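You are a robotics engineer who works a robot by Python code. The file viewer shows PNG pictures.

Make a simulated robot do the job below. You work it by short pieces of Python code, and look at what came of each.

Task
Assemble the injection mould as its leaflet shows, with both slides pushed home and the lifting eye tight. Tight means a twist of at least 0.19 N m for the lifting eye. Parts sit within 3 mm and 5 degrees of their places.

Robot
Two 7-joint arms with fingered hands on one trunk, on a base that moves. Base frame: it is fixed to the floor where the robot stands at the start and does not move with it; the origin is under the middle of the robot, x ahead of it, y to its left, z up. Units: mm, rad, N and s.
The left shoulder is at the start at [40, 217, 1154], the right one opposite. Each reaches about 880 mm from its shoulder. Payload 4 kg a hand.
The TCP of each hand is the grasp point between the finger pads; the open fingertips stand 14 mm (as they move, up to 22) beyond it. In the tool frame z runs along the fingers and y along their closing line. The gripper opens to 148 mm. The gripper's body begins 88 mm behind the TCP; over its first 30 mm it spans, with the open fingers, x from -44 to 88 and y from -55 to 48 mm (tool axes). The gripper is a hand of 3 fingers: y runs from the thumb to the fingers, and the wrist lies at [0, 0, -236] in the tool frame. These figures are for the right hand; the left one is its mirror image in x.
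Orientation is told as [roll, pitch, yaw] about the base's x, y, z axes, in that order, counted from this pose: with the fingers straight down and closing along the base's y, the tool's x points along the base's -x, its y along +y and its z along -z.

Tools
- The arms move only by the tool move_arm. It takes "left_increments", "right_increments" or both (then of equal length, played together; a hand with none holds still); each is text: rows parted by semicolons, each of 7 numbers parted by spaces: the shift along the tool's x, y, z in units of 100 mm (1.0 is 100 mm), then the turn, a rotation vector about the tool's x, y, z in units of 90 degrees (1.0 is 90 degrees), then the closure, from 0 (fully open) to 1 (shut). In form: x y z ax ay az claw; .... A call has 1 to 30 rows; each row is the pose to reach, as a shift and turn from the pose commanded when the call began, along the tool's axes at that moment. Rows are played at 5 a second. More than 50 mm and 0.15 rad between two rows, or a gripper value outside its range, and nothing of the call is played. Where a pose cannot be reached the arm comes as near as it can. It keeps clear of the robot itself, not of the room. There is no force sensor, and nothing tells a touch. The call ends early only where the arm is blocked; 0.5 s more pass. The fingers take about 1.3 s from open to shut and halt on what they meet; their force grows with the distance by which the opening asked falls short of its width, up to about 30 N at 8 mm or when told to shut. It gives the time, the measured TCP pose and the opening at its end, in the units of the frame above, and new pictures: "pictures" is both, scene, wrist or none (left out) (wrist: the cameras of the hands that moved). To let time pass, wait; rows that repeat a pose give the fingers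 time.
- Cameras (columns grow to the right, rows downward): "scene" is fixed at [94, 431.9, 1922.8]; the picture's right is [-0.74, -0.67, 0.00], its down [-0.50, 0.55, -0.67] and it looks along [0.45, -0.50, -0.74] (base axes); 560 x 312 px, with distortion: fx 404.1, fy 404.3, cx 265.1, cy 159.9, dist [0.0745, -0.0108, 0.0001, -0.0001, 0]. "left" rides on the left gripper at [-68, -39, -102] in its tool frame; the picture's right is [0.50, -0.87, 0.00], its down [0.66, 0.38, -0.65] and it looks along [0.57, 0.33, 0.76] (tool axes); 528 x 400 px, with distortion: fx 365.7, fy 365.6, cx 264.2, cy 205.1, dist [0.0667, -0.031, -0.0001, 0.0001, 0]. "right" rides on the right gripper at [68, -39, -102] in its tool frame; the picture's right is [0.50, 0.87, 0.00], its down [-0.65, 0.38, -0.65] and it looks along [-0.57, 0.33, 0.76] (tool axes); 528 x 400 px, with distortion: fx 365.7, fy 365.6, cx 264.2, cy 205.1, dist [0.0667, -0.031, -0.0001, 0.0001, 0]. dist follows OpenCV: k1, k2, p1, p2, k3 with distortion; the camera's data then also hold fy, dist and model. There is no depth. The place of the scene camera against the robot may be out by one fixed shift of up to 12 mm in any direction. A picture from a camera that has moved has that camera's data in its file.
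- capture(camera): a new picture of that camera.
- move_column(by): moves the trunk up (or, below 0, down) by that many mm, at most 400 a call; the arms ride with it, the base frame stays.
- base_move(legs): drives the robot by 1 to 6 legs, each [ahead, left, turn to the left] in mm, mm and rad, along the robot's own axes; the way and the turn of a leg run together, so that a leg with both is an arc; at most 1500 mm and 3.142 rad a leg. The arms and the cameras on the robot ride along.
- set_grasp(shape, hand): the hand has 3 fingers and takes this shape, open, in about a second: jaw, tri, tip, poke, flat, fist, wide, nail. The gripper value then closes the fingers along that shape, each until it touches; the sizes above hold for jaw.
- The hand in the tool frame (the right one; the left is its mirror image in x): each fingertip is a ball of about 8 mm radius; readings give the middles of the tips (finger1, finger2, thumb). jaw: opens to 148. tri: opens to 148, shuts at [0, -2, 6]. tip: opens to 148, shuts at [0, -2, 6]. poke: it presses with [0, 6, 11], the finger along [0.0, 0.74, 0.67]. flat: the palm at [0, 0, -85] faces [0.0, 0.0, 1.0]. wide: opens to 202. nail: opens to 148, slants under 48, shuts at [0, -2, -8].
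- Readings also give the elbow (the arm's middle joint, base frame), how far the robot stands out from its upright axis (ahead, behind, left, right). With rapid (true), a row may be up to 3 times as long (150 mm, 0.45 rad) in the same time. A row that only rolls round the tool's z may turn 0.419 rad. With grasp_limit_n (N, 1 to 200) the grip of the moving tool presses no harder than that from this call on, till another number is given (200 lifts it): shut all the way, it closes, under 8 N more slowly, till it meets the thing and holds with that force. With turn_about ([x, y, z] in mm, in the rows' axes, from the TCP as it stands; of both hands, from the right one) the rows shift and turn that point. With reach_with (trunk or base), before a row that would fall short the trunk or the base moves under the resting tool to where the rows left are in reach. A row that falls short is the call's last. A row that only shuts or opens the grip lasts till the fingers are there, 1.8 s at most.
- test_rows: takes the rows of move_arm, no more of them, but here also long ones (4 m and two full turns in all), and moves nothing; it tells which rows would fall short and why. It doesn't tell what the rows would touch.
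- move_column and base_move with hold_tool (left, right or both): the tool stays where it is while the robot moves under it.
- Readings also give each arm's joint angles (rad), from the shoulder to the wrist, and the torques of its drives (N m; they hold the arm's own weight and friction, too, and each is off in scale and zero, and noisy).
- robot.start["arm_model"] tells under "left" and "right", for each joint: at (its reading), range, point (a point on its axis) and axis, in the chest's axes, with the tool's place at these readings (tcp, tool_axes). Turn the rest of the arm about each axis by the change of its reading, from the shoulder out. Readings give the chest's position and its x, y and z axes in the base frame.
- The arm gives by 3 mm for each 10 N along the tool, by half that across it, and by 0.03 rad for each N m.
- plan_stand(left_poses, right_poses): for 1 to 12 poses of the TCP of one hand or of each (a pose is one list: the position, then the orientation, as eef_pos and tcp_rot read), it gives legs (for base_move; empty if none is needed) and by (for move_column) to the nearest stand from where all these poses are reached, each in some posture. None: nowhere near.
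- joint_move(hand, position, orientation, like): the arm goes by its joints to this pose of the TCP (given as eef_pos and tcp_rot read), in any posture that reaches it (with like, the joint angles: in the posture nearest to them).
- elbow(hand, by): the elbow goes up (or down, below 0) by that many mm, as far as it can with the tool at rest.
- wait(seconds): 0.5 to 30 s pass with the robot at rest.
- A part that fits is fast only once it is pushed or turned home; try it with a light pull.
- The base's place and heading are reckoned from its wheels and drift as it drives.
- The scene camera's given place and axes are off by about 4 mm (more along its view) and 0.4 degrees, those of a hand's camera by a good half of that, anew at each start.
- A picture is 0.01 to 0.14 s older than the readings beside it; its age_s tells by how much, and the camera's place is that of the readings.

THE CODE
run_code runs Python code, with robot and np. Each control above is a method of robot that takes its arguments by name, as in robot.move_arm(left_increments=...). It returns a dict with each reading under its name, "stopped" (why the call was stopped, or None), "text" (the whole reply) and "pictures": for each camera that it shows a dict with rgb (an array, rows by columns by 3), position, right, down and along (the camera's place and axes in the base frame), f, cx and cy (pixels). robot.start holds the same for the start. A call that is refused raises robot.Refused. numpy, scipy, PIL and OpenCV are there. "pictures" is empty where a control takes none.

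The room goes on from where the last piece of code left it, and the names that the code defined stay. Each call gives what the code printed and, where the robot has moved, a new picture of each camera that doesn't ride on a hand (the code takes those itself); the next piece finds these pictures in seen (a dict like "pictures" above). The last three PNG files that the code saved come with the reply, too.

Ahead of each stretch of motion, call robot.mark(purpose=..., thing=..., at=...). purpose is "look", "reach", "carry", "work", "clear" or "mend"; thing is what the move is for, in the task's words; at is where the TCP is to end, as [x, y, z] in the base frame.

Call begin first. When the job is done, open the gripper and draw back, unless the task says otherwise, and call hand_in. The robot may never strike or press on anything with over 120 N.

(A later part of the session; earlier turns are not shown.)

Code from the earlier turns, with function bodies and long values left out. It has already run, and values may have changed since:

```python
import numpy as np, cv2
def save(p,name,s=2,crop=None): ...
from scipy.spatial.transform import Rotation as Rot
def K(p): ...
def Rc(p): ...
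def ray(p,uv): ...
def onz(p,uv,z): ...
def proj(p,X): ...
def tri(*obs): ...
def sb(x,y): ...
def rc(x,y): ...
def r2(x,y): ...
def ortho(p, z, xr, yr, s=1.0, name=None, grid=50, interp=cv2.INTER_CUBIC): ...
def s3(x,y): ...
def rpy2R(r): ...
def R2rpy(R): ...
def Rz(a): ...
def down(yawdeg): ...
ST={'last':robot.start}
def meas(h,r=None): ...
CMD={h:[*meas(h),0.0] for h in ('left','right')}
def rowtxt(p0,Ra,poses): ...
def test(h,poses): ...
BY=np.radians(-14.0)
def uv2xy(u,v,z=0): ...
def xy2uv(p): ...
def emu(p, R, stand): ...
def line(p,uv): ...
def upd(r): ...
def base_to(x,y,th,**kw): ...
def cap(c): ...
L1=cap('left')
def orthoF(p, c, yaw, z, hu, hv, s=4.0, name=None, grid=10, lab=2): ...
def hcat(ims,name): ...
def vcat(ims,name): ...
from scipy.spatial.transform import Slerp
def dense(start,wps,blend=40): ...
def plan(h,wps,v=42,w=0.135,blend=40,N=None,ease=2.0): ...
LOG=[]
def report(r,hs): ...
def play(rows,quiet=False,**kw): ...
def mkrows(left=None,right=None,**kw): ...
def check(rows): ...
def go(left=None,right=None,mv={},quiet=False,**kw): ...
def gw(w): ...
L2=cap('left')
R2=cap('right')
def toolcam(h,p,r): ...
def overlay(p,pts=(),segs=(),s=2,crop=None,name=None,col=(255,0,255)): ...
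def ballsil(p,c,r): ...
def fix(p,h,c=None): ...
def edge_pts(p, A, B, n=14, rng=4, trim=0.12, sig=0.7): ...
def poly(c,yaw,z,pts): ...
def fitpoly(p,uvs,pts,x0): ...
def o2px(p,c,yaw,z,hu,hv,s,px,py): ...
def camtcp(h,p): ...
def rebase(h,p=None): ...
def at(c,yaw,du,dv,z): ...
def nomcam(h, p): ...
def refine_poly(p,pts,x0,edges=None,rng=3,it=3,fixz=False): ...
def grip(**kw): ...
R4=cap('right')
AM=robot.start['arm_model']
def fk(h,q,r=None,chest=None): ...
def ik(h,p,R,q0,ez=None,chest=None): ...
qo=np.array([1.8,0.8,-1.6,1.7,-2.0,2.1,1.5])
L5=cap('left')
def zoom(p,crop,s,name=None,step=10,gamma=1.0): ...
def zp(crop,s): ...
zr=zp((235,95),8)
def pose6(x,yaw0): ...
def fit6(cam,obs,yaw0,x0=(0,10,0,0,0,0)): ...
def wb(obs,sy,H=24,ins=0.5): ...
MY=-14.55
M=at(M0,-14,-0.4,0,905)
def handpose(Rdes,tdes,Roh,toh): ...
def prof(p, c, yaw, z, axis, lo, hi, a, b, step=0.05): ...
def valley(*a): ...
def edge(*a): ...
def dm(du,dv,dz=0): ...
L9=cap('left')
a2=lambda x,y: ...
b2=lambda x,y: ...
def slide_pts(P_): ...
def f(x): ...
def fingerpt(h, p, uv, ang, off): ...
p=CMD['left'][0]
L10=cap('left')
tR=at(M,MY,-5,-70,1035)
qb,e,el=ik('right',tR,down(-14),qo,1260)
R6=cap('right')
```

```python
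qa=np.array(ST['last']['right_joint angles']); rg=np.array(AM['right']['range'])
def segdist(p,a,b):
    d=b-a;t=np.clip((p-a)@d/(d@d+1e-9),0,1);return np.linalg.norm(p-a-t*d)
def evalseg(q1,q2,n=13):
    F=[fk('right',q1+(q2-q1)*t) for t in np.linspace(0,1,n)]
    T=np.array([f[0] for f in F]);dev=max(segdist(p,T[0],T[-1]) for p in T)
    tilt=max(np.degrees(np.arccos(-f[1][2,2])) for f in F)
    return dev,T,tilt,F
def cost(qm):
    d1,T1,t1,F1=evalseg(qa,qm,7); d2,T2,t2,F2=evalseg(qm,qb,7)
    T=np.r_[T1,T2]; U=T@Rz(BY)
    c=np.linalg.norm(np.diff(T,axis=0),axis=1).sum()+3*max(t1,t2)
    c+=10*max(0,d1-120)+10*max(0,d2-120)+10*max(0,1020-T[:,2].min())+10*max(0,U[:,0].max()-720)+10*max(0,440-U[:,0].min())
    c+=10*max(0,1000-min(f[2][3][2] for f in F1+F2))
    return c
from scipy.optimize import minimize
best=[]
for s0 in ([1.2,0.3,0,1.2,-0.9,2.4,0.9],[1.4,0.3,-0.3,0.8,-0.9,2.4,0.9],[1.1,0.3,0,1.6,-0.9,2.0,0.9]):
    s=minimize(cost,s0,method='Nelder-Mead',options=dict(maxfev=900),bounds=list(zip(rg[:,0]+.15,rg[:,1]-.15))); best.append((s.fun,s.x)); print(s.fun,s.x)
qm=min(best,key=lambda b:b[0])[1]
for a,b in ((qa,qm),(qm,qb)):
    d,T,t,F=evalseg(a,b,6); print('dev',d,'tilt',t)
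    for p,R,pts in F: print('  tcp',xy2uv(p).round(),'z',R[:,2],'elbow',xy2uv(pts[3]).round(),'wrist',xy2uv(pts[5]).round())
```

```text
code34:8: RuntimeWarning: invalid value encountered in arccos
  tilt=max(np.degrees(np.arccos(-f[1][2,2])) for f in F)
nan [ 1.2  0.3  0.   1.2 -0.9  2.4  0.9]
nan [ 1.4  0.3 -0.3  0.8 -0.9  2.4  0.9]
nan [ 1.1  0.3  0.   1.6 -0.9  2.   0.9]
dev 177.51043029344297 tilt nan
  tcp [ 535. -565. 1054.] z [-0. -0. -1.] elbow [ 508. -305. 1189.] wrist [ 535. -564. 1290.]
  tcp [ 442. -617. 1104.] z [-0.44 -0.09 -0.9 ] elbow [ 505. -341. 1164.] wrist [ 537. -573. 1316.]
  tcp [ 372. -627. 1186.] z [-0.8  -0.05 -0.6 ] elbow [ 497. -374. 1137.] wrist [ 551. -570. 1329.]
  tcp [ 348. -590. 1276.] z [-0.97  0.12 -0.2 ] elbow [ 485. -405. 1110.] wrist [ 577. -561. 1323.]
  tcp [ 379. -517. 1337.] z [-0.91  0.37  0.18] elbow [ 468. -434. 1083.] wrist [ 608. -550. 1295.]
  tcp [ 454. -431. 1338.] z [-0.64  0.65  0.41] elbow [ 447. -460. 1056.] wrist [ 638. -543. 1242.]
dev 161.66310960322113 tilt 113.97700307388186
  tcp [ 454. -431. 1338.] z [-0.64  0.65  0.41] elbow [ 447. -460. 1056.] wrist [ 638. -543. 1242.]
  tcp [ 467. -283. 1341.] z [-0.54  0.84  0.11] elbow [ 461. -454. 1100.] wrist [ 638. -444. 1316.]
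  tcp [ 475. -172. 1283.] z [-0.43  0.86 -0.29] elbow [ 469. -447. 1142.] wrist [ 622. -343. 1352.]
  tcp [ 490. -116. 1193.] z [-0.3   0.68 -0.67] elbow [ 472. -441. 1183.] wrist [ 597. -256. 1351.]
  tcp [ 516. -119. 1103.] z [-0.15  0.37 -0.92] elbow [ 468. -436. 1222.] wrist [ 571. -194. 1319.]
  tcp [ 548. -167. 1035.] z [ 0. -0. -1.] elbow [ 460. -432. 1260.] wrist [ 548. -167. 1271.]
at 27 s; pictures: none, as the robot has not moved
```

```python
def fastfk_setup(h):
    m=AM[h];A=np.array(m['axis'],float);A/=np.linalg.norm(A,axis=1)[:,None]
    Ks=[np.array([[0,-a[2],a[1]],[a[2],0,-a[0]],[-a[1],a[0],0]]) for a in A]
    return np.array(m['at']),np.array(m['point'],float),Ks,np.array(m['tcp'],float),np.array(m['tool_axes'],float).T
FS=fastfk_setup('right'); Cc=np.array(ST['last']['chest axes'],float).T; cc=np.array(ST['last']['chest position'],float)
def bfk(Q):
    at_,Pt,Ks,tcp,TA=FS; n=len(Q);R=np.tile(np.eye(3),(n,1,1));t=np.zeros((n,3));pts=[]
    for i in range(7):
        pts.append(R@Pt[i]+t);d=(Q[:,i]-at_[i])[:,None,None];S=np.eye(3)+np.sin(d)*Ks[i]+(1-np.cos(d))*(Ks[i]@Ks[i])
        t=np.einsum('nij,nj->ni',R,Pt[i]-S@Pt[i])+t;R=R@S
    return (R@tcp+t)@Cc.T+cc,Cc@R@TA,pts[3]@Cc.T+cc,pts[5]@Cc.T+cc
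def seg(q1,q2,n=11):
    T,R,E,W=bfk(q1+(q2-q1)*np.linspace(0,1,n)[:,None]);d=T[-1]-T[0];s=np.clip((T-T[0])@d/(d@d+1e-9),0,1)
    return np.linalg.norm(T-T[0]-s[:,None]*d,axis=1).max(),T,np.degrees(np.arccos(np.clip(-R[:,2,2],-1,1))).max(),E,W
def pcost(qs):
    S=[seg(a,b) for a,b in zip(qs[:-1],qs[1:])];T=np.vstack([s[1] for s in S]);U=T@Rz(BY);E=np.vstack([s[3] for s in S])
    c=np.linalg.norm(np.diff(T,axis=0),axis=1).sum()+5*max(s[2] for s in S)+40*sum(np.abs(b-a).max() for a,b in zip(qs[:-1],qs[1:]))
    c+=10*sum(max(0,s[0]-150) for s in S)+10*max(0,1020-T[:,2].min())+10*max(0,U[:,0].max()-720)+10*max(0,400-U[:,0].min())+10*max(0,1000-E[:,2].min())
    return c
from scipy.optimize import differential_evolution
qb2,e,el=ik('right',tR,down(-14),np.array([1.87,.29,-1.56,1.87,0,-1.9,0]),1260);print(qb2,e)
for y in (-104,-14,76,166):
    print(y,ik('right',at(M,MY,0,-30,925),down(y),qb2,1200)[:2])
RES={}
for nm,qe in (('pos',qb),('neg',qb2)):
    s=differential_evolution(lambda q:pcost([qa,q,qe]),list(zip(rg[:,0]+.15,rg[:,1]-.15)),seed=1,maxiter=60,popsize=14,tol=1e-3,polish=False)
    s=minimize(lambda q:pcost([qa,q,qe]),s.x,method='Nelder-Mead',options=dict(maxfev=1500),bounds=list(zip(rg[:,0]+.15,rg[:,1]-.15)))
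    RES[nm]=s.x;print(nm,s.fun,s.x)
    for a,b in ((qa,s.x),(s.x,qe)):
        d,T,t,E,W=seg(a,b,6);print('dev',d,'tilt',t);print(np.c_[T@Rz(BY),E@Rz(BY),W@Rz(BY)].round())
```

```text
[ 1.87  0.29 -1.56  1.87  2.49 -1.92  0.4 ] 2.3112697363103507e-05
-104 (array([ 1.71,  0.18, -1.71,  1.86,  2.18, -1.7 ,  1.96]), np.float64(1.297483254074464e-05))
-14 (array([ 1.71,  0.18, -1.71,  1.86,  2.18, -1.7 ,  0.39]), np.float64(6.171308314151247e-06))
76 (array([ 1.71,  0.18, -1.71,  1.86,  2.18, -1.7 , -1.18]), np.float64(1.6128269910147698e-05))
166 (array([ 1.71,  0.18, -1.71,  1.86,  2.18, -1.7 , -2.75]), np.float64(2.99196884382228e-05))
pos 1589.3687871647312 [ 1.05 -0.17 -0.24  1.46 -1.21  2.71  1.05]
dev 145.9599893104285 tilt 100.01955513185922
[[ 535. -565. 1054.  508. -305. 1189.  535. -564. 1290.]
 [ 459. -581. 1105.  509. -306. 1154.  553. -530. 1315.]
 [ 412. -553. 1179.  507. -304. 1118.  583. -477. 1324.]
 [ 400. -479. 1245.  502. -300. 1079.  616. -410. 1309.]
 [ 413. -370. 1274.  491. -294. 1040.  646. -333. 1270.]
 [ 430. -245. 1246.  476. -287. 1000.  662. -252. 1205.]]
dev 145.56974373806284 tilt 100.01955513185922
[[ 430. -245. 1246.  476. -287. 1000.  662. -252. 1205.]
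 [ 404. -152. 1243.  493. -317. 1051.  632. -208. 1268.]
 [ 404.  -90. 1192.  500. -347. 1105.  599. -170. 1297.]
 [ 435.  -74. 1124.  497. -376. 1158.  573. -147. 1300.]
 [ 488. -103. 1066.  484. -404. 1211.  557. -146. 1288.]
 [ 548. -167. 1035.  460. -432. 1260.  548. -167. 1271.]]
neg 2707.7992652393095 [ 0.45  1.2   0.28  0.76  2.71 -1.25 -0.43]
dev 150.00002704722928 tilt 117.27429536591902
[[  535.  -565.  1054.   508.  -305.  1189.   535.  -564.  1290.]
 [  433.  -782.  1054.   485.  -405.  1108.   516.  -653.  1233.]
 [  400.  -948.  1144.   420.  -491.  1039.   479.  -728.  1175.]
 [  457. -1004.  1218.   328.  -558.  1003.   423.  -792.  1122.]
 [  515.  -967.  1197.   228.  -605.  1009.   345.  -846.  1089.]
 [  486.  -893.  1121.   144.  -633.  1057.   252.  -888.  1095.]]
dev 175.7637255089713 tilt 96.50834412198586
[[ 486. -893. 1121.  144. -633. 1057.  252. -888. 1095.]
 [ 627. -704. 1098.  221. -616. 1032.  415. -808. 1093.]
 [ 693. -479. 1110.  309. -588. 1045.  556. -667. 1146.]
 [ 671. -281. 1113.  387. -547. 1094.  626. -485. 1223.]
 [ 603. -170. 1079.  440. -494. 1170.  613. -301. 1275.]
 [ 548. -167. 1035.  460. -432. 1260.  548. -167. 1271.]]
at 27 s; pictures: none, as the robot has not moved
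```

```python
qm=RES['pos'];pm,Rm,_=fk('right',qm)
try:
    r=upd(robot.joint_move(hand='right',position=pm.tolist(),orientation=R2rpy(Rm).tolist(),like=qm.tolist()))
    CMD['right']=[pm,Rm,1.0]; report(r,['right']); print(r['right_elbow'])
    if not r['stopped']:
        r=upd(robot.joint_move(hand='right',position=tR.tolist(),orientation=[0,0,float(np.radians(-14))],like=qb.tolist()))
        CMD['right']=[tR,down(-14),1.0]; report(r,['right']); print(r['right_elbow'])
except robot.Refused as ex: print('refused',ex)
R6=cap('right');save(R6,'a.png')
```

```text
refused it found no way there; nothing moved
at 27 s; pictures: scene, a.png
```

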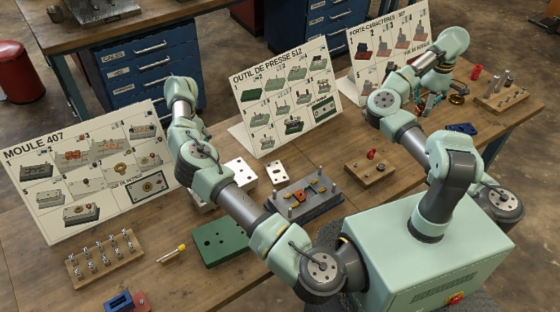

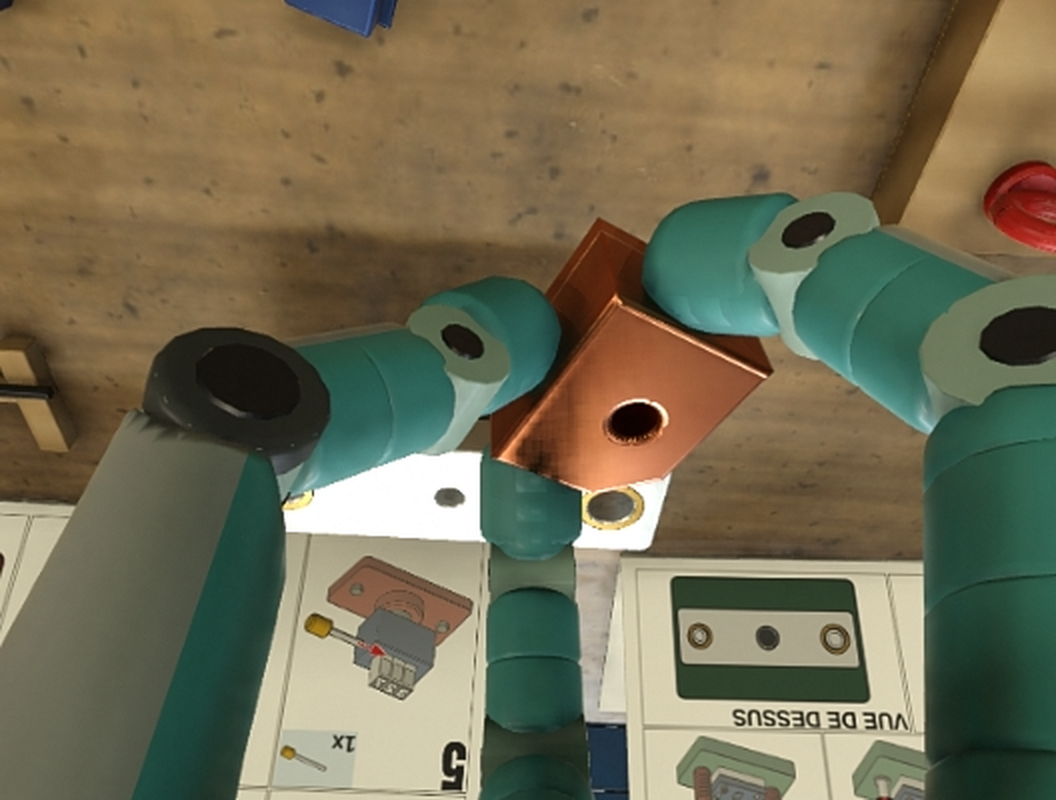

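```python
def boxd(P_,lo,hi): return np.linalg.norm(np.maximum(0,np.maximum(np.array(lo)-P_,P_-np.array(hi))),axis=-1)
sh=fk('right',qa)[2][1]
def pcost2(qs,zmin=1020):
    c=pcost(qs)
    for a,b in zip(qs[:-1],qs[1:]):
        d,T,t,E,W=seg(a,b)
        for s in (0.45,0.6,0.8,1):
            A=((sh+(E-sh)*s)-cc)@Cc
            c+=3*np.maximum(0,100-boxd(A,(-200,-170,-900),(215,170,-125))).max()
        hand=(T+W)/2
        dd=min(np.linalg.norm(X-(sh+(E-sh)*s),axis=1).min() for X in (T,hand) for s in (0.3,0.6,1))
        c+=10*max(0,230-dd)
    return c
bd=list(zip(rg[:,0]+.15,rg[:,1]-.15)); bd[1]=(0.15,2.4); bd[5]=(-2.55,2.55)
s=differential_evolution(lambda q:pcost2([qa,q,qb]),bd,seed=2,maxiter=50,popsize=12,tol=1e-3,polish=False)
s=minimize(lambda q:pcost2([qa,q,qb]),s.x,method='Nelder-Mead',options=dict(maxfev=1500),bounds=bd); qm2=s.x; print(s.fun,qm2)
for a,b in ((qa,qm2),(qm2,qb)):
    d,T,t,E,W=seg(a,b,6);print('dev',d,'tilt',t);print(np.c_[T@Rz(BY),E@Rz(BY),W@Rz(BY)].round())
def cart(qs,n):
    Q=np.vstack([a+(b-a)*np.linspace(0,1,n+1)[1:,None] for a,b in zip(qs[:-1],qs[1:])]); T,R,_,_=bfk(Q); return list(zip(T,R))
print(test('right',cart([qa,qm,qb],14)))
print(test('right',cart([qa,qm2,qb],14)))
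print(test('right',cart([qa,qb],28)))
```

```text
1946.8487804611389 [ 0.97  0.6  -0.59  1.04 -0.18  2.55  1.59]
dev 149.79730274307911 tilt 146.36350842887754
[[ 535. -565. 1054.  508. -305. 1189.  535. -564. 1290.]
 [ 461. -645. 1111.  501. -360. 1150.  539. -576. 1323.]
 [ 410. -675. 1187.  483. -410. 1109.  570. -568. 1322.]
 [ 404. -660. 1255.  454. -454. 1068.  615. -555. 1273.]
 [ 446. -616. 1279.  415. -493. 1031.  647. -556. 1172.]
 [ 507. -567. 1233.  365. -528. 1000.  636. -580. 1037.]]
dev 149.99999921118572 tilt 146.36350842887754
[[ 507. -567. 1233.  365. -528. 1000.  636. -580. 1037.]
 [ 514. -387. 1269.  403. -513. 1042.  669. -485. 1122.]
 [ 488. -242. 1232.  433. -496. 1091.  669. -388. 1193.]
 [ 472. -164. 1149.  453. -476. 1145.  643. -296. 1244.]
 [ 494. -149. 1070.  462. -455. 1202.  599. -220. 1269.]
 [ 548. -167. 1035.  460. -432. 1260.  548. -167. 1271.]]
right hand would fall short: row 13 (row 13: joint 2, 6 at its end (1 is at the shoulder); short by 40.0 mm and 5.114 rad; another posture of the arm reaches the last pose; with reach_with the robot looks for a place from which the rows are in reach)
right fingertips at the last pose, as now bent (base frame): [[469.0, -276.0, 1030.0], [517.0, -289.0, 1030.0], [490.0, -300.0, 1030.0]]
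right hand would fall short: row 13, 14, 15, 16, 17, 18, 19, 20, 21, 22, 23, 24, 25, 26, 27, 28 (row 13: joint 3, 6 at its end (1 is at the shoulder); short by 15.0 mm and 2.793 rad; another posture of the arm reaches the last pose; with reach_with the robot looks for a place from which the rows are in reach)
right fingertips at the last pose, as now bent (base frame): [[469.0, -276.0, 1030.0], [517.0, -289.0, 1030.0], [490.0, -300.0, 1030.0]]
right hand would fall short: row 15 (row 15: the arm would meet the robot's body; short by 33.0 mm and 4.538 rad; another posture of the arm reaches the last pose; with reach_with the robot looks for a place from which the rows are in reach)
right fingertips at the last pose, as now bent (base frame): [[469.0, -276.0, 1030.0], [517.0, -289.0, 1030.0], [490.0, -300.0, 1030.0]]
at 27 s; pictures: scene
```

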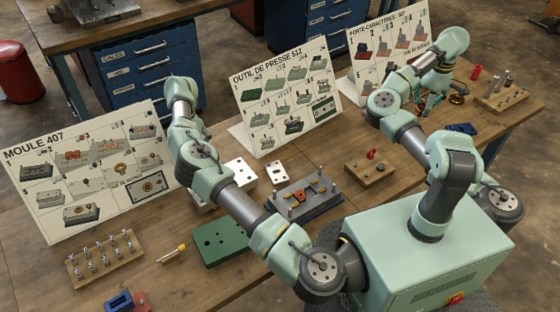

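```python
def rowtxt(p0,Ra,poses):
    out=[];prev=np.zeros(3)
    for p,R,g in poses:
        d=Ra.T@(np.array(p)-p0)/100; w=Rot.from_matrix(Ra.T@R).as_rotvec(); n=np.linalg.norm(w)
        if n>1e-9: w=min((w*(1+k*2*np.pi/n) for k in (-1,0,1)),key=lambda x:np.linalg.norm(x-prev))
        prev=w
        out.append(' '.join('%.5f'%x for x in [*d,*(w/(np.pi/2))])+' %.4f'%g)
    return '; '.join(out)
import time;t0=time.time()
for qs,n in (([qa,qm,qb],14),([qa,qm2,qb],14),([qa,qb],28),([qa,RES['neg'],qb2],14)):
    try: print(test('right',cart(qs,n)).split('\n')[0])
    except robot.Refused as ex: print('ref',ex)
print(time.time()-t0)
```

```text
every row is in reach
every row is in reach
every row is in reach
every row is in reach
1.2054967880249023
at 27 s; pictures: scene
```

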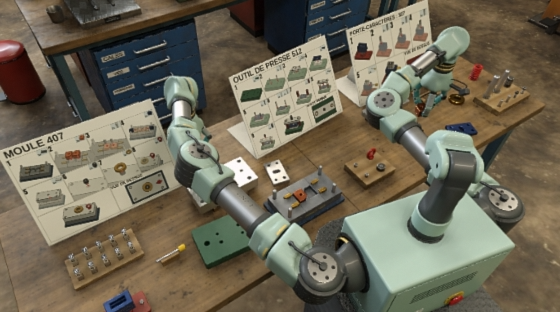

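```python
def sweep(qv,qe,v=45,w=0.143):
    t=np.linspace(0,1,801)[:,None]; ctrl=2*qv-(qa+qe)/2
    Q=(1-t)**2*qa+2*t*(1-t)*ctrl+t*t*qe; T,R,E,W=bfk(Q)
    p0,R0_,_=CMD['right']; T=T+(1-t)*(p0-T[0])+t*(tR-T[-1])
    Rr=Rot.from_matrix(R); e0=(Rot.from_matrix(R0_)*Rr[0].inv()).as_rotvec(); e1=(Rot.from_matrix(down(-14))*Rr[-1].inv()).as_rotvec()
    Rr=Rot.from_rotvec((1-t)*e0+t*e1)*Rr
    ds=np.maximum(np.linalg.norm(np.diff(T,axis=0),axis=1)/v,(Rr[:-1].inv()*Rr[1:]).magnitude()/w); S=np.r_[0,np.cumsum(ds)]
    n=int(np.ceil(S[-1]+2)); tt=np.arange(1,n+1.);e=2;vm=S[-1]/(n-e)
    s=np.where(tt<e,vm*tt**2/(2*e),np.where(tt>n-e,S[-1]-vm*(n-tt)**2/(2*e),vm*(tt-e/2)))
    idx=np.interp(s,S,np.arange(801)); sl=Slerp(np.arange(801),Rr)
    rows=[(np.array([np.interp(i,np.arange(801),T[:,k]) for k in range(3)]),sl(min(i,800)).as_matrix(),1.0) for i in idx]
    return rows,np.linalg.norm(np.diff(T,axis=0),axis=1).sum(),np.degrees(np.arccos(np.clip(-R[:,2,2],-1,1))).max(),E[:,2].min(),T
for a in (0,.3,.5,.7,1):
    qv=(qa+qb)/2*(1-a)+qm*a; rows,Lh,tl,ez,T=sweep(qv,qb); U=T@Rz(BY)
    print(a,len(rows),round(Lh),round(tl),round(ez),U.min(0).round(),U.max(0).round(),check({'right':rows}).split('\n')[0])
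```

```text
0 44 1277 61 1189 [ 234. -606. 1035.] [ 548.  -78. 1405.] every row is in reach
0.3 45 1149 72 1167 [ 309. -593. 1035.] [ 548.  -77. 1375.] every row is in reach
0.5 46 1070 80 1119 [ 353. -584. 1035.] [ 548.  -75. 1345.] every row is in reach
0.7 47 1001 88 1070 [ 390. -577. 1035.] [ 548.  -73. 1309.] every row is in reach
1 48 924 101 999 [ 414. -568. 1022.] [ 548.  -67. 1246.] every row is in reach
at 27 s; pictures: scene
```

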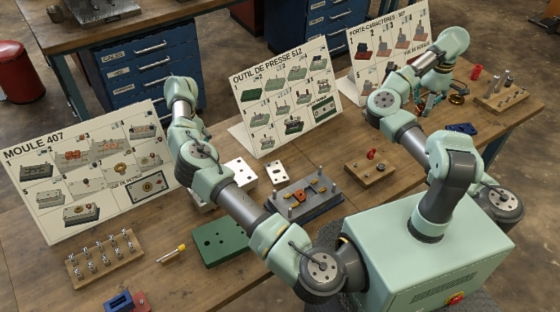

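```python
rows,*_=sweep((qa+qb)/2*.5+qm*.5,qb,w=0.138)
robot.mark(purpose='carry',thing='the right insert to its pocket',at=tR.tolist())
try: r=play({'right':rows})
except robot.Refused as ex: print('ref',ex)
print(LOG[-2]['right_joint angles'],LOG[-2]['right_elbow'],ST['last']['right_elbow'])
R6=cap('right');save(R6,'a.png')
```

```text
right pos [ 493.6 -294.9 1033.9] rpy [ -0.23   0.11 -14.15] err [ 2.34 -0.7  -1.1 ] [-0.19  0.17 -0.15] w 23.1
   tips [[24.9, 13.8, 4.2], [-24.2, 10.9, 4.5], [0.5, -5.1, 3.5]] q [1.721, 0.272, -1.361, 1.876, -2.138, 2.204, 2.204] tq [22.07, -1.11, 8.84, -1.39, -0.21, -0.01, 0.12]
t 38.9 stopped None
[1.398, -0.084, -0.113, 1.583, -0.855, 2.487, 0.833] [409.1, -442.1, 1120.0] [357.3, -528.4, 1212.6]
at 39 s; pictures: scene, a.png
```

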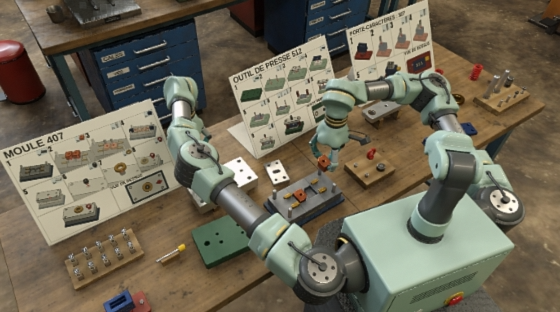

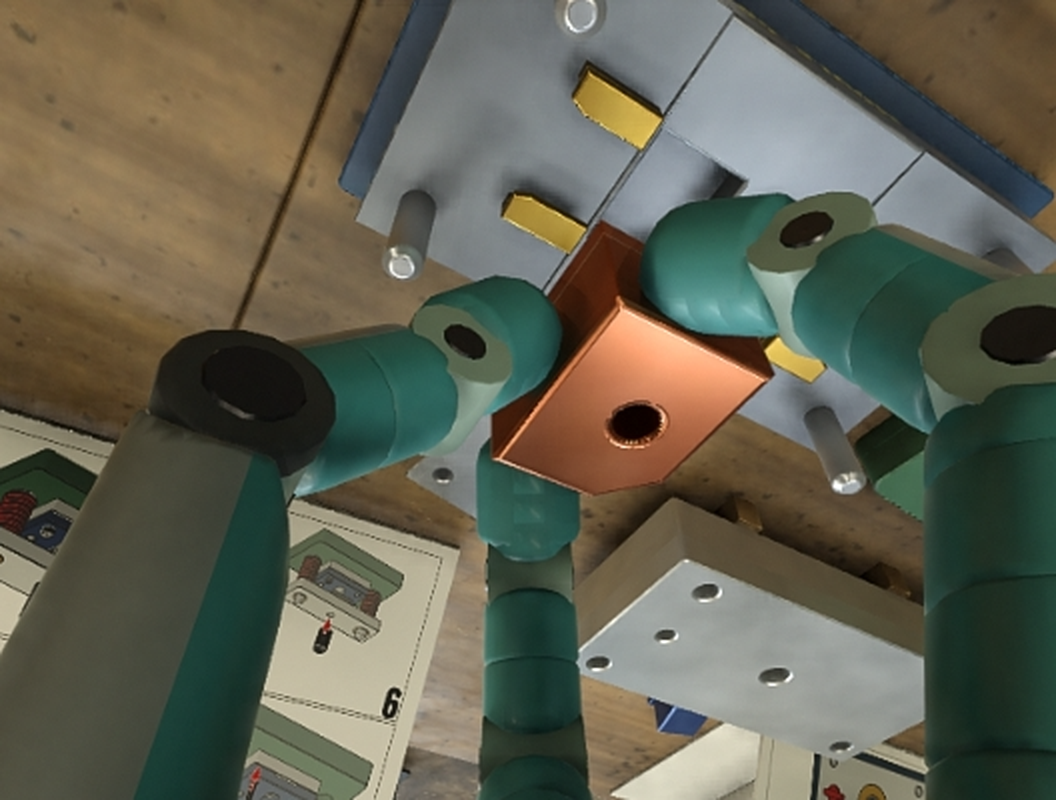

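```python
orthoF(fix(R6,'right'),M,MY,906,60,115,6.5,'a.png'); zoom(R6,(235,95,400,255),8,'b.png',gamma=.8)
q=fix(R6,'right')
l=valley(q,M,MY,906,1,33,43,-52,-44); rr=valley(q,M,MY,906,1,-43,-33,-52,-30); rr2=valley(q,M,MY,906,1,-43,-33,22,30)
print(l,rr,rr2,l-rr,Rz(np.radians(-MY))@(q['position']-M),camtcp('right',R6))
```

```text
41.04999999999954 -34.90000000000046 -34.100000000000506 75.95 [ -67.09 -108.64  227.67] [ 493.84 -293.71 1033.61]
at 39 s; pictures: a.png, b.png
```

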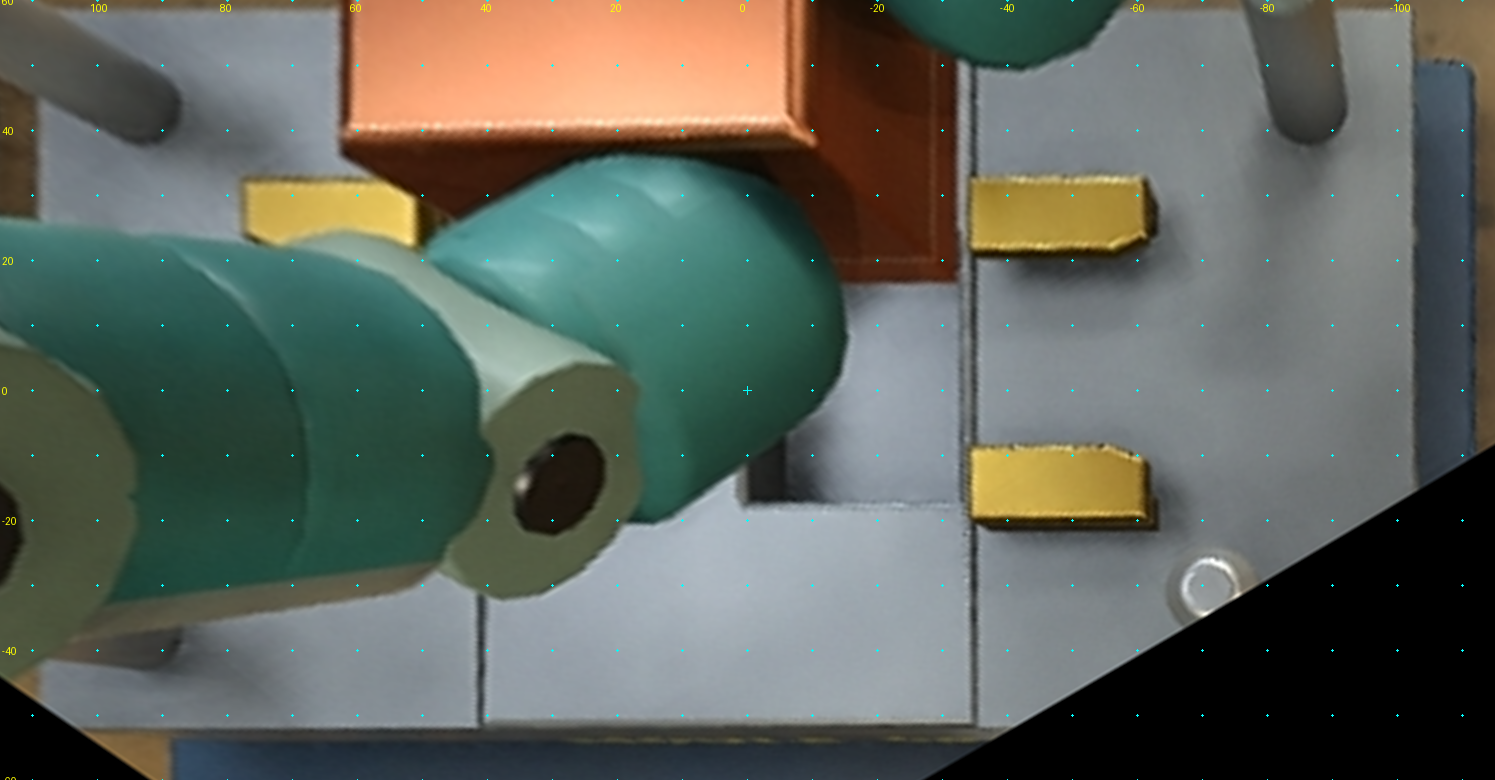

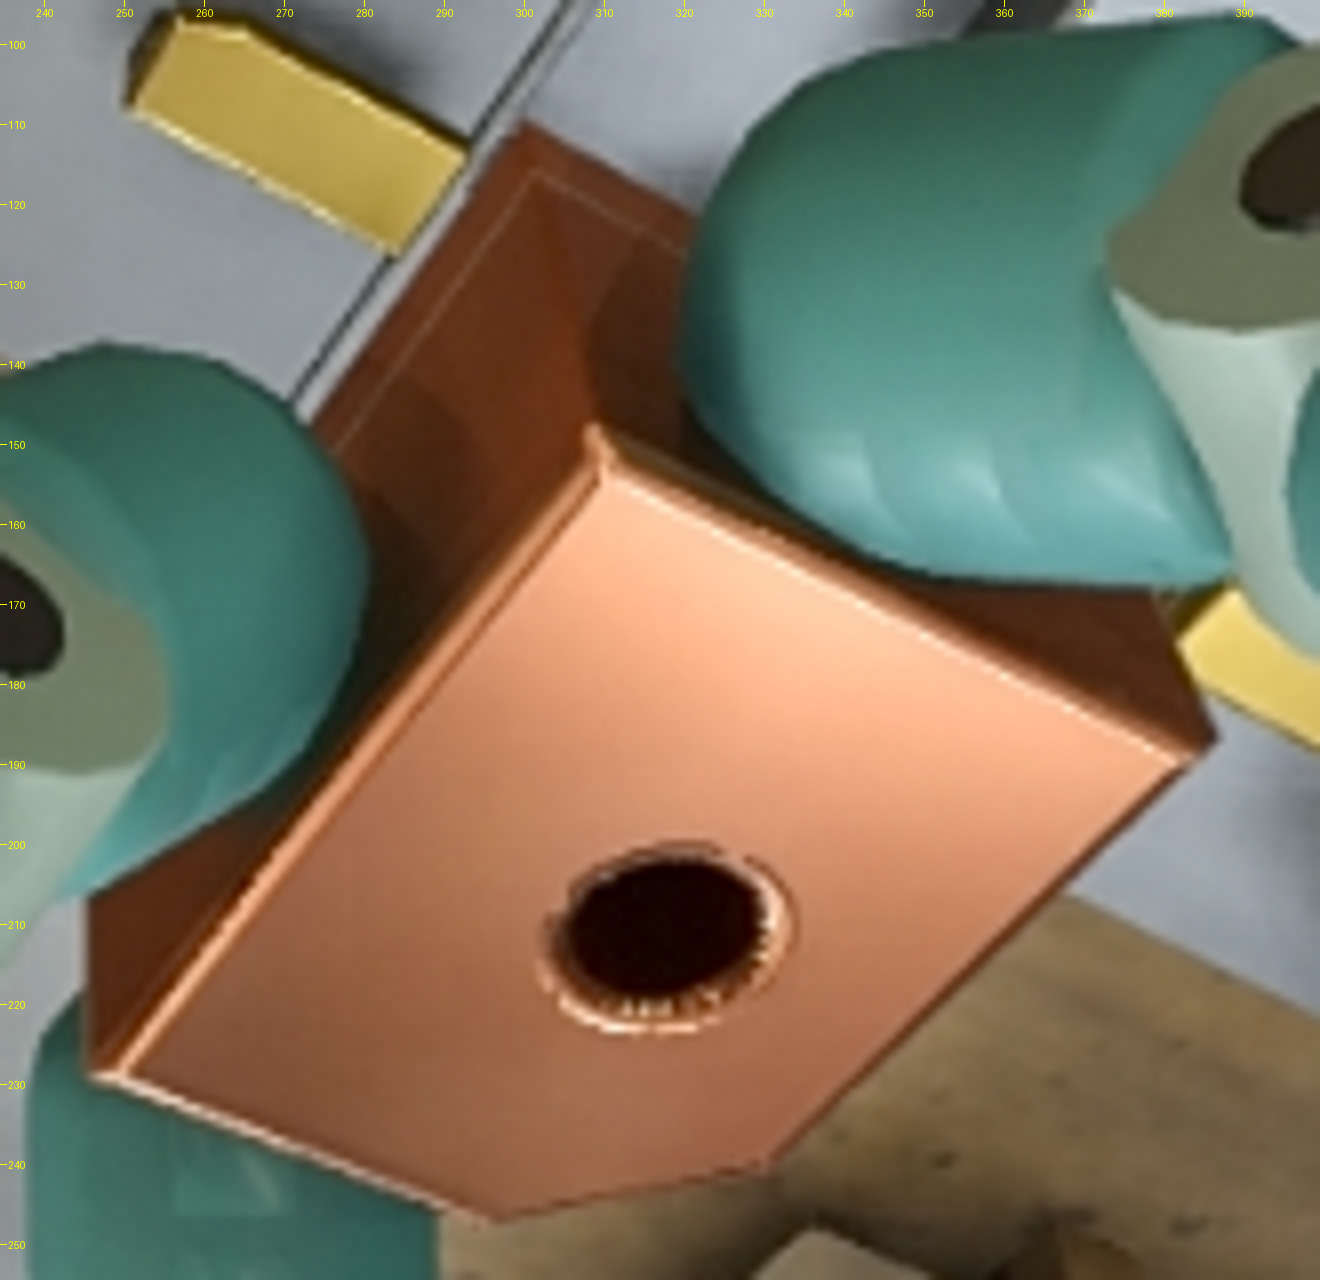

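```python
obsR6=[((-20,-16,-1),zr(591,422)),((-20,16,-1),zr(1218,739)),((20,-16,-1),zr(86,1075)),((20,6,-1),zr(490,1226)),((10,16,-1),zr(770,1163)),('b',zr(526,118))]
x,e=fit6(nomcam('right',R6),wb(obsR6,-1,24,0),0);print(x,e)
xR=x-np.array([0,0,0.3,0.3,0.1,0.0]); RoR,toR=pose6(xR,0)
MR=at(M,MY,2.4,2.0,908.7); MYR=-14.15
rebase('right',R6)
p,R=handpose(Rz(np.radians(MYR)),at(MR,MYR,0,-19,MR[2]+24+5),RoR,toR)
robot.mark(purpose='carry',thing='the right insert into its pocket',at=(p-[0,0,10]).tolist())
r=go(right=[(p+[0,0,45],R,1),(p,R,1)],v=25,blend=30)
R7=cap('right');zoom(R7,(235,75,400,255),7,'b.png',gamma=.8)
orthoF(fix(R7,'right'),MR,MYR,MR[2],60,115,6.5,'c.png')
q=fix(R7,'right')
l=valley(q,MR,MYR,MR[2],1,33,43,-52,-44); rr=valley(q,MR,MYR,MR[2],1,-43,-36,-52,-30)
print(l,rr,l-rr,Rz(np.radians(-MYR))@(q['position']-MR),camtcp('right',R7))
```

```text
[-0.37 17.13  3.95 -2.93  0.35 -0.59] 0.782330695101507
right pos [ 506.4 -262.9  934.9] rpy [  3.27  -0.46 -13.46] err [-1.89 -1.58  1.81] [-0.01 -0.2   0.1 ] w 23.2
   tips [[24.9, 13.8, 4.2], [-24.2, 10.9, 4.5], [0.5, -5.1, 3.5]] q [1.496, 0.225, -1.405, 1.904, -2.297, 2.068, 2.306] tq [22.1, -2.2, 9.16, 0.21, -0.13, 0.04, 0.12]
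t 41.0 stopped None
37.649999999999736 -37.55000000000031 75.20000000000005 [-64.18 -81.6  121.17] [ 508.78 -261.07  934.05]
at 41 s; pictures: scene, b.png, c.png
```

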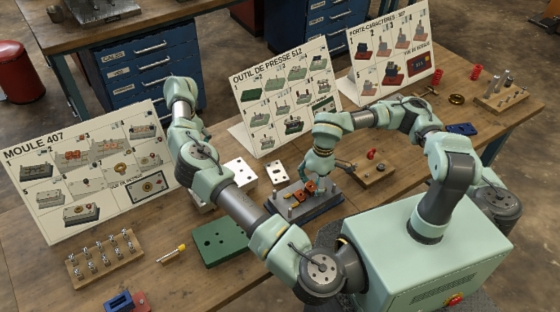

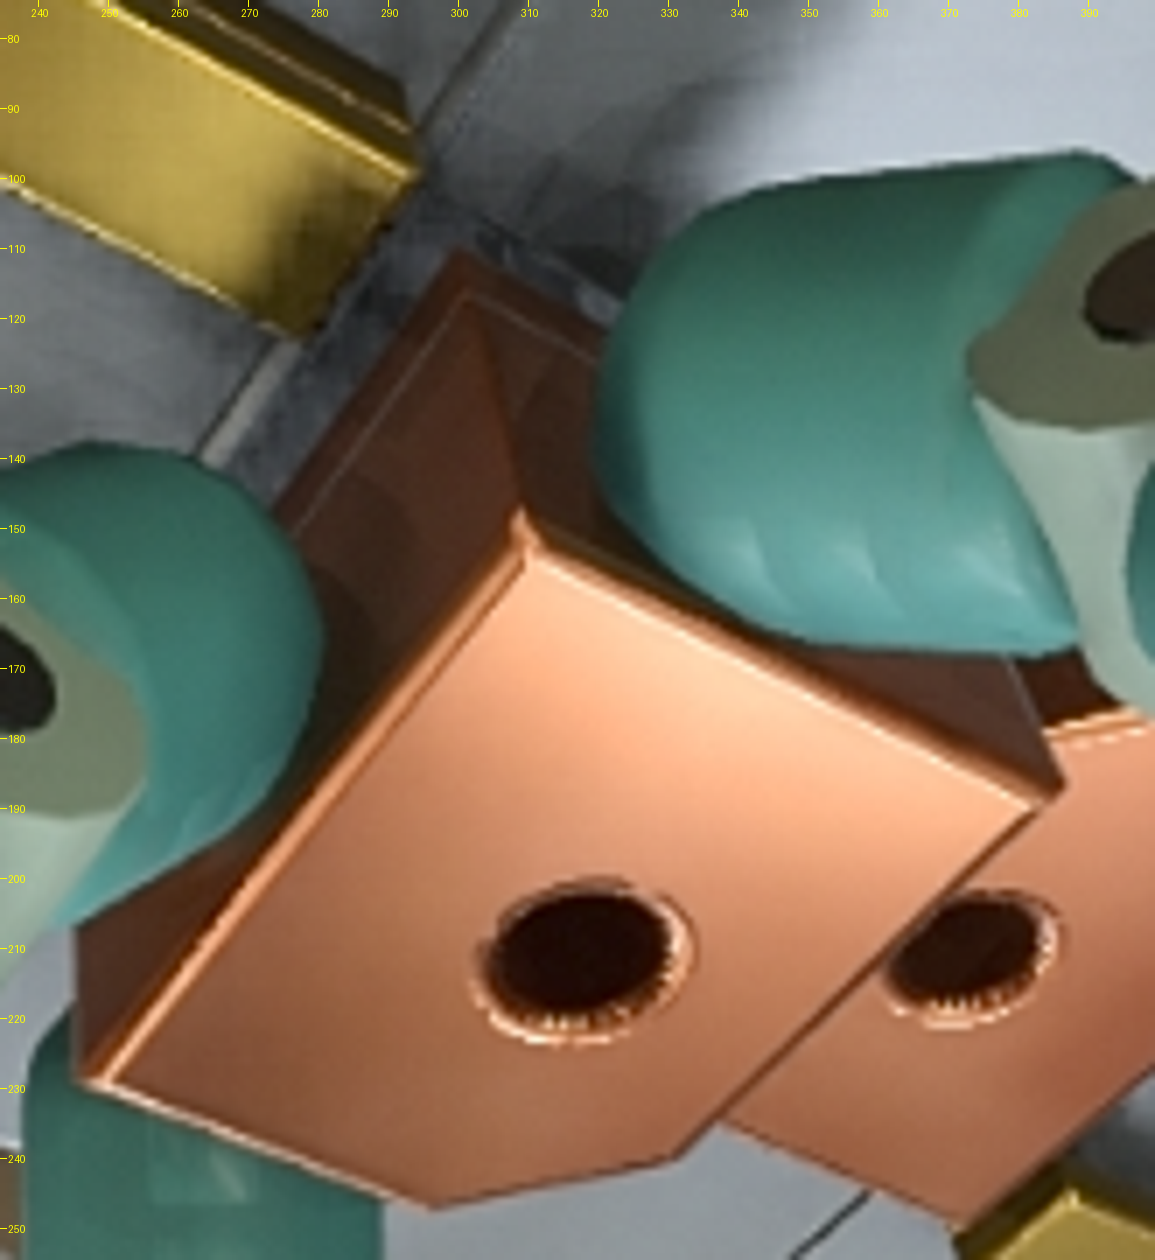

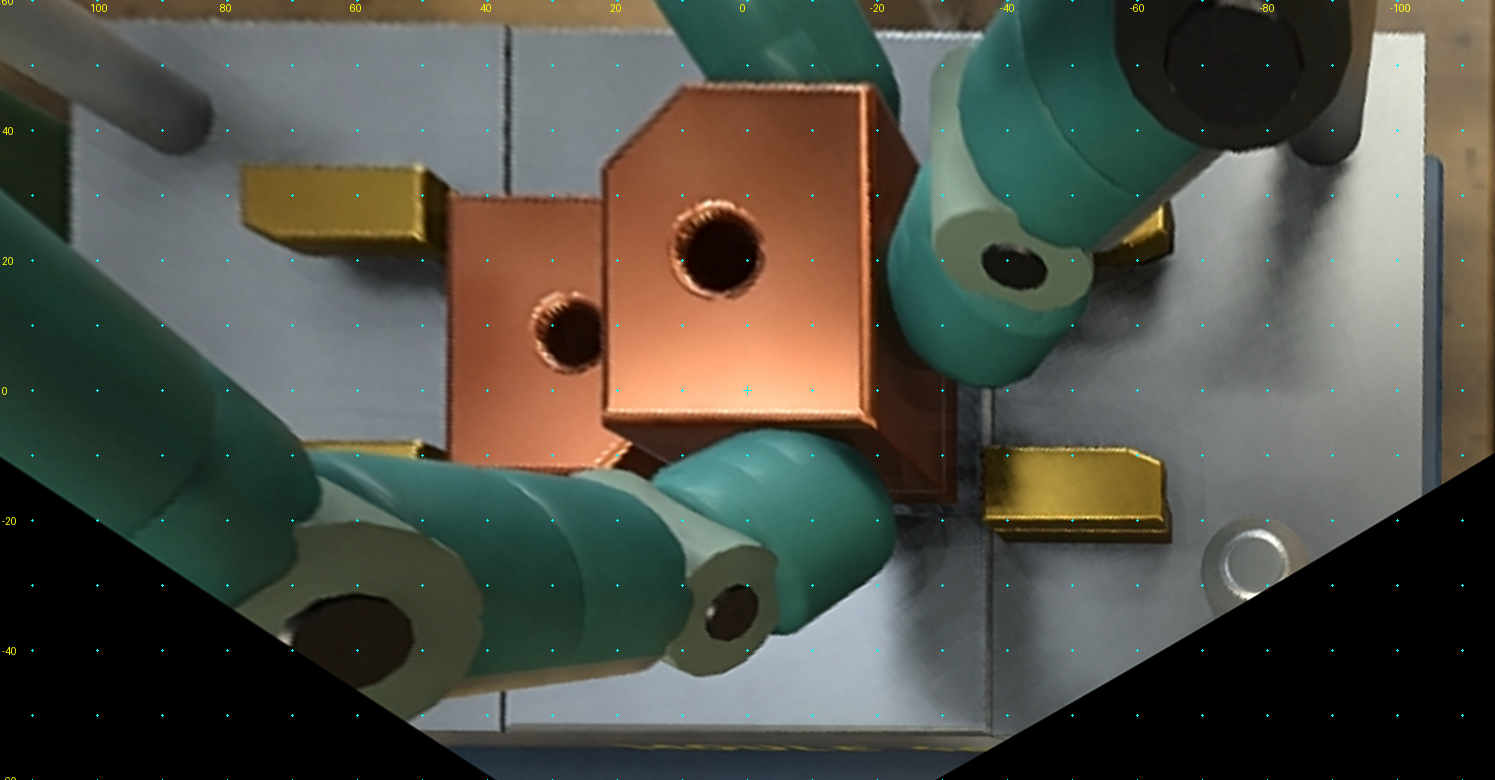

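```python
p,R,g=CMD['right']; R=Rz(np.radians(-0.5))@R
d=dm(.75,-.35)
r=play({'right':[(p+d+[0,0,-z],R,1) for z in (1,3.5,6,8.5,10.5)]})
R8=cap('right');zoom(R8,(235,75,400,255),7,'b.png',gamma=.7)
print(camtcp('right',R8))
```

```text
right pos [ 506.8 -262.9  923.6] rpy [  3.15  -0.4  -13.92] err [-2.12 -1.05  1.01] [-0.11 -0.11  0.14] w 24.0
   tips [[24.9, 13.8, 4.2], [-24.2, 10.9, 4.5], [0.5, -5.1, 3.5]] q [1.477, 0.225, -1.417, 1.902, -2.314, 2.056, 2.318] tq [21.29, -1.72, 8.41, 0.75, 0.25, 0.36, 0.06]
t 42.6 stopped None
[ 507.66 -259.76  922.29]
at 43 s; pictures: scene, b.png
```

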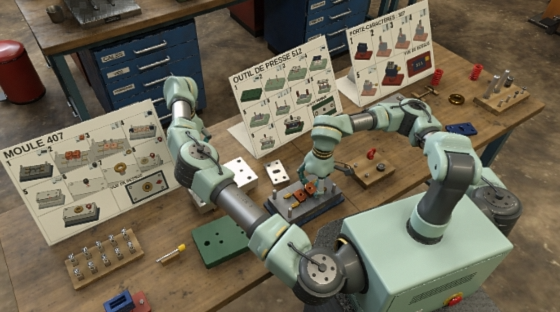

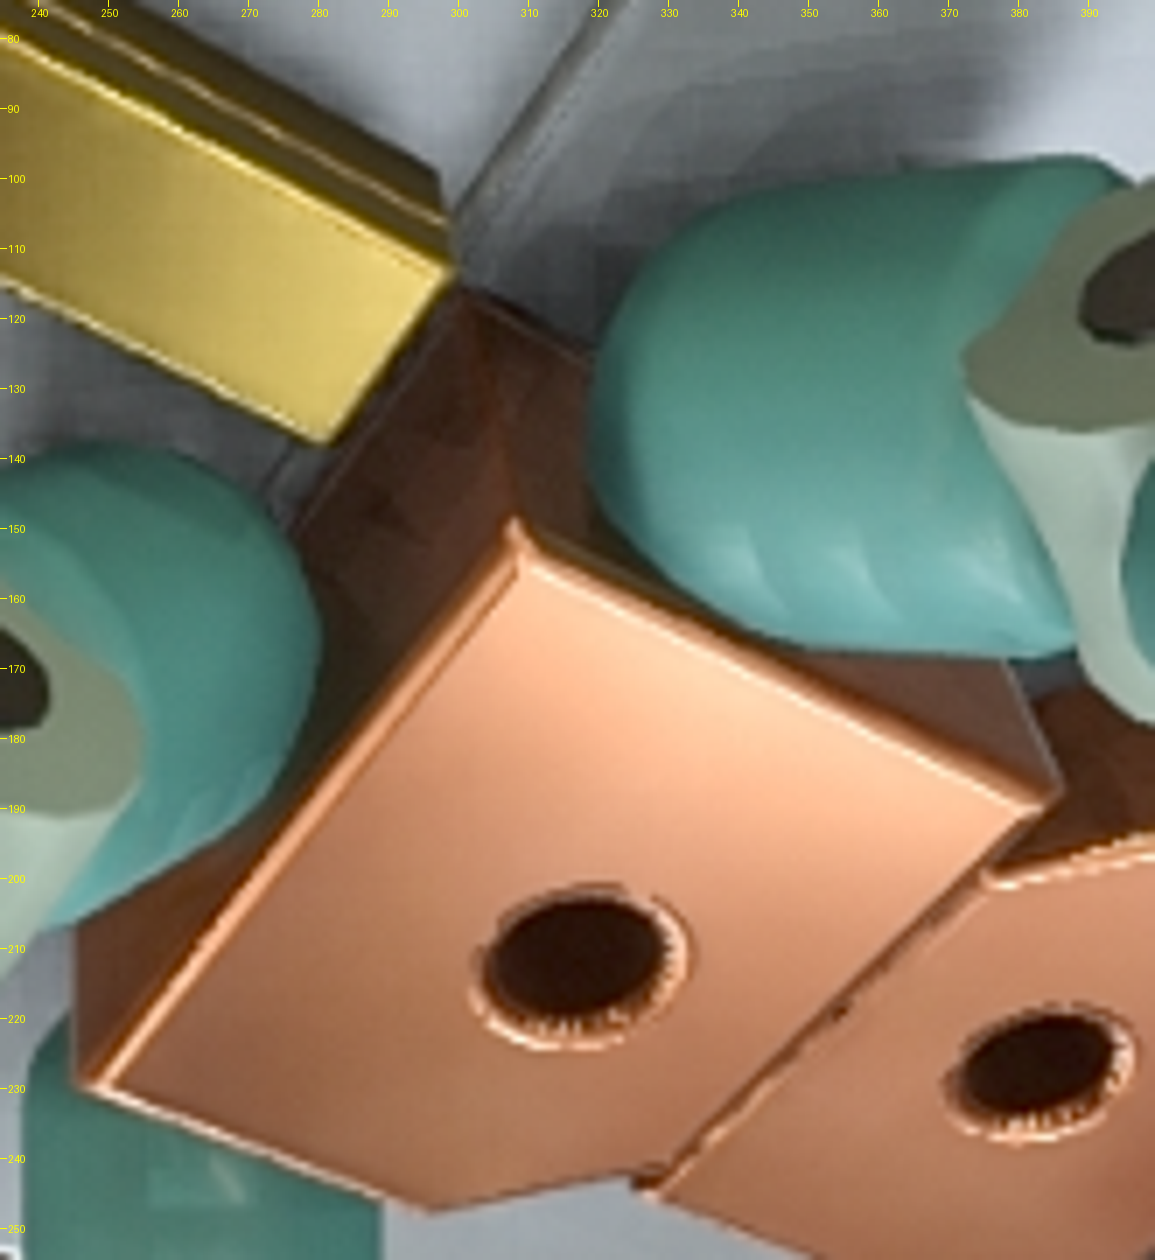

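```python
robot.mark(purpose='clear',thing='the right insert',at=CMD['right'][0].tolist())
p,R,g=CMD['right']
r=play({'right':[(p,R,gw(56)),(p+[0,0,1],R,gw(56))]})
R9=cap('right');save(R9,'a.png')
MYR=-14.6
orthoF(fix(R9,'right'),MR,MYR,MR[2]+10,60,115,6.5,'c.png')
```

```text
right pos [ 506.4 -262.2  924.5] rpy [  3.04  -0.23 -13.87] err [-2.52 -0.35  0.91] [-0.18  0.08  0.2 ] w 59.7
   tips [[30.6, 17.6, 6.1], [-30.2, 18.2, 5.7], [-0.1, -39.8, 6.1]] q [1.48, 0.225, -1.415, 1.902, -2.311, 2.059, 2.316] tq [21.21, -1.72, 7.73, 0.09, -0.05, 0.04, 0.05]
t 44.5 stopped None
at 44 s; pictures: scene, a.png, c.png
```

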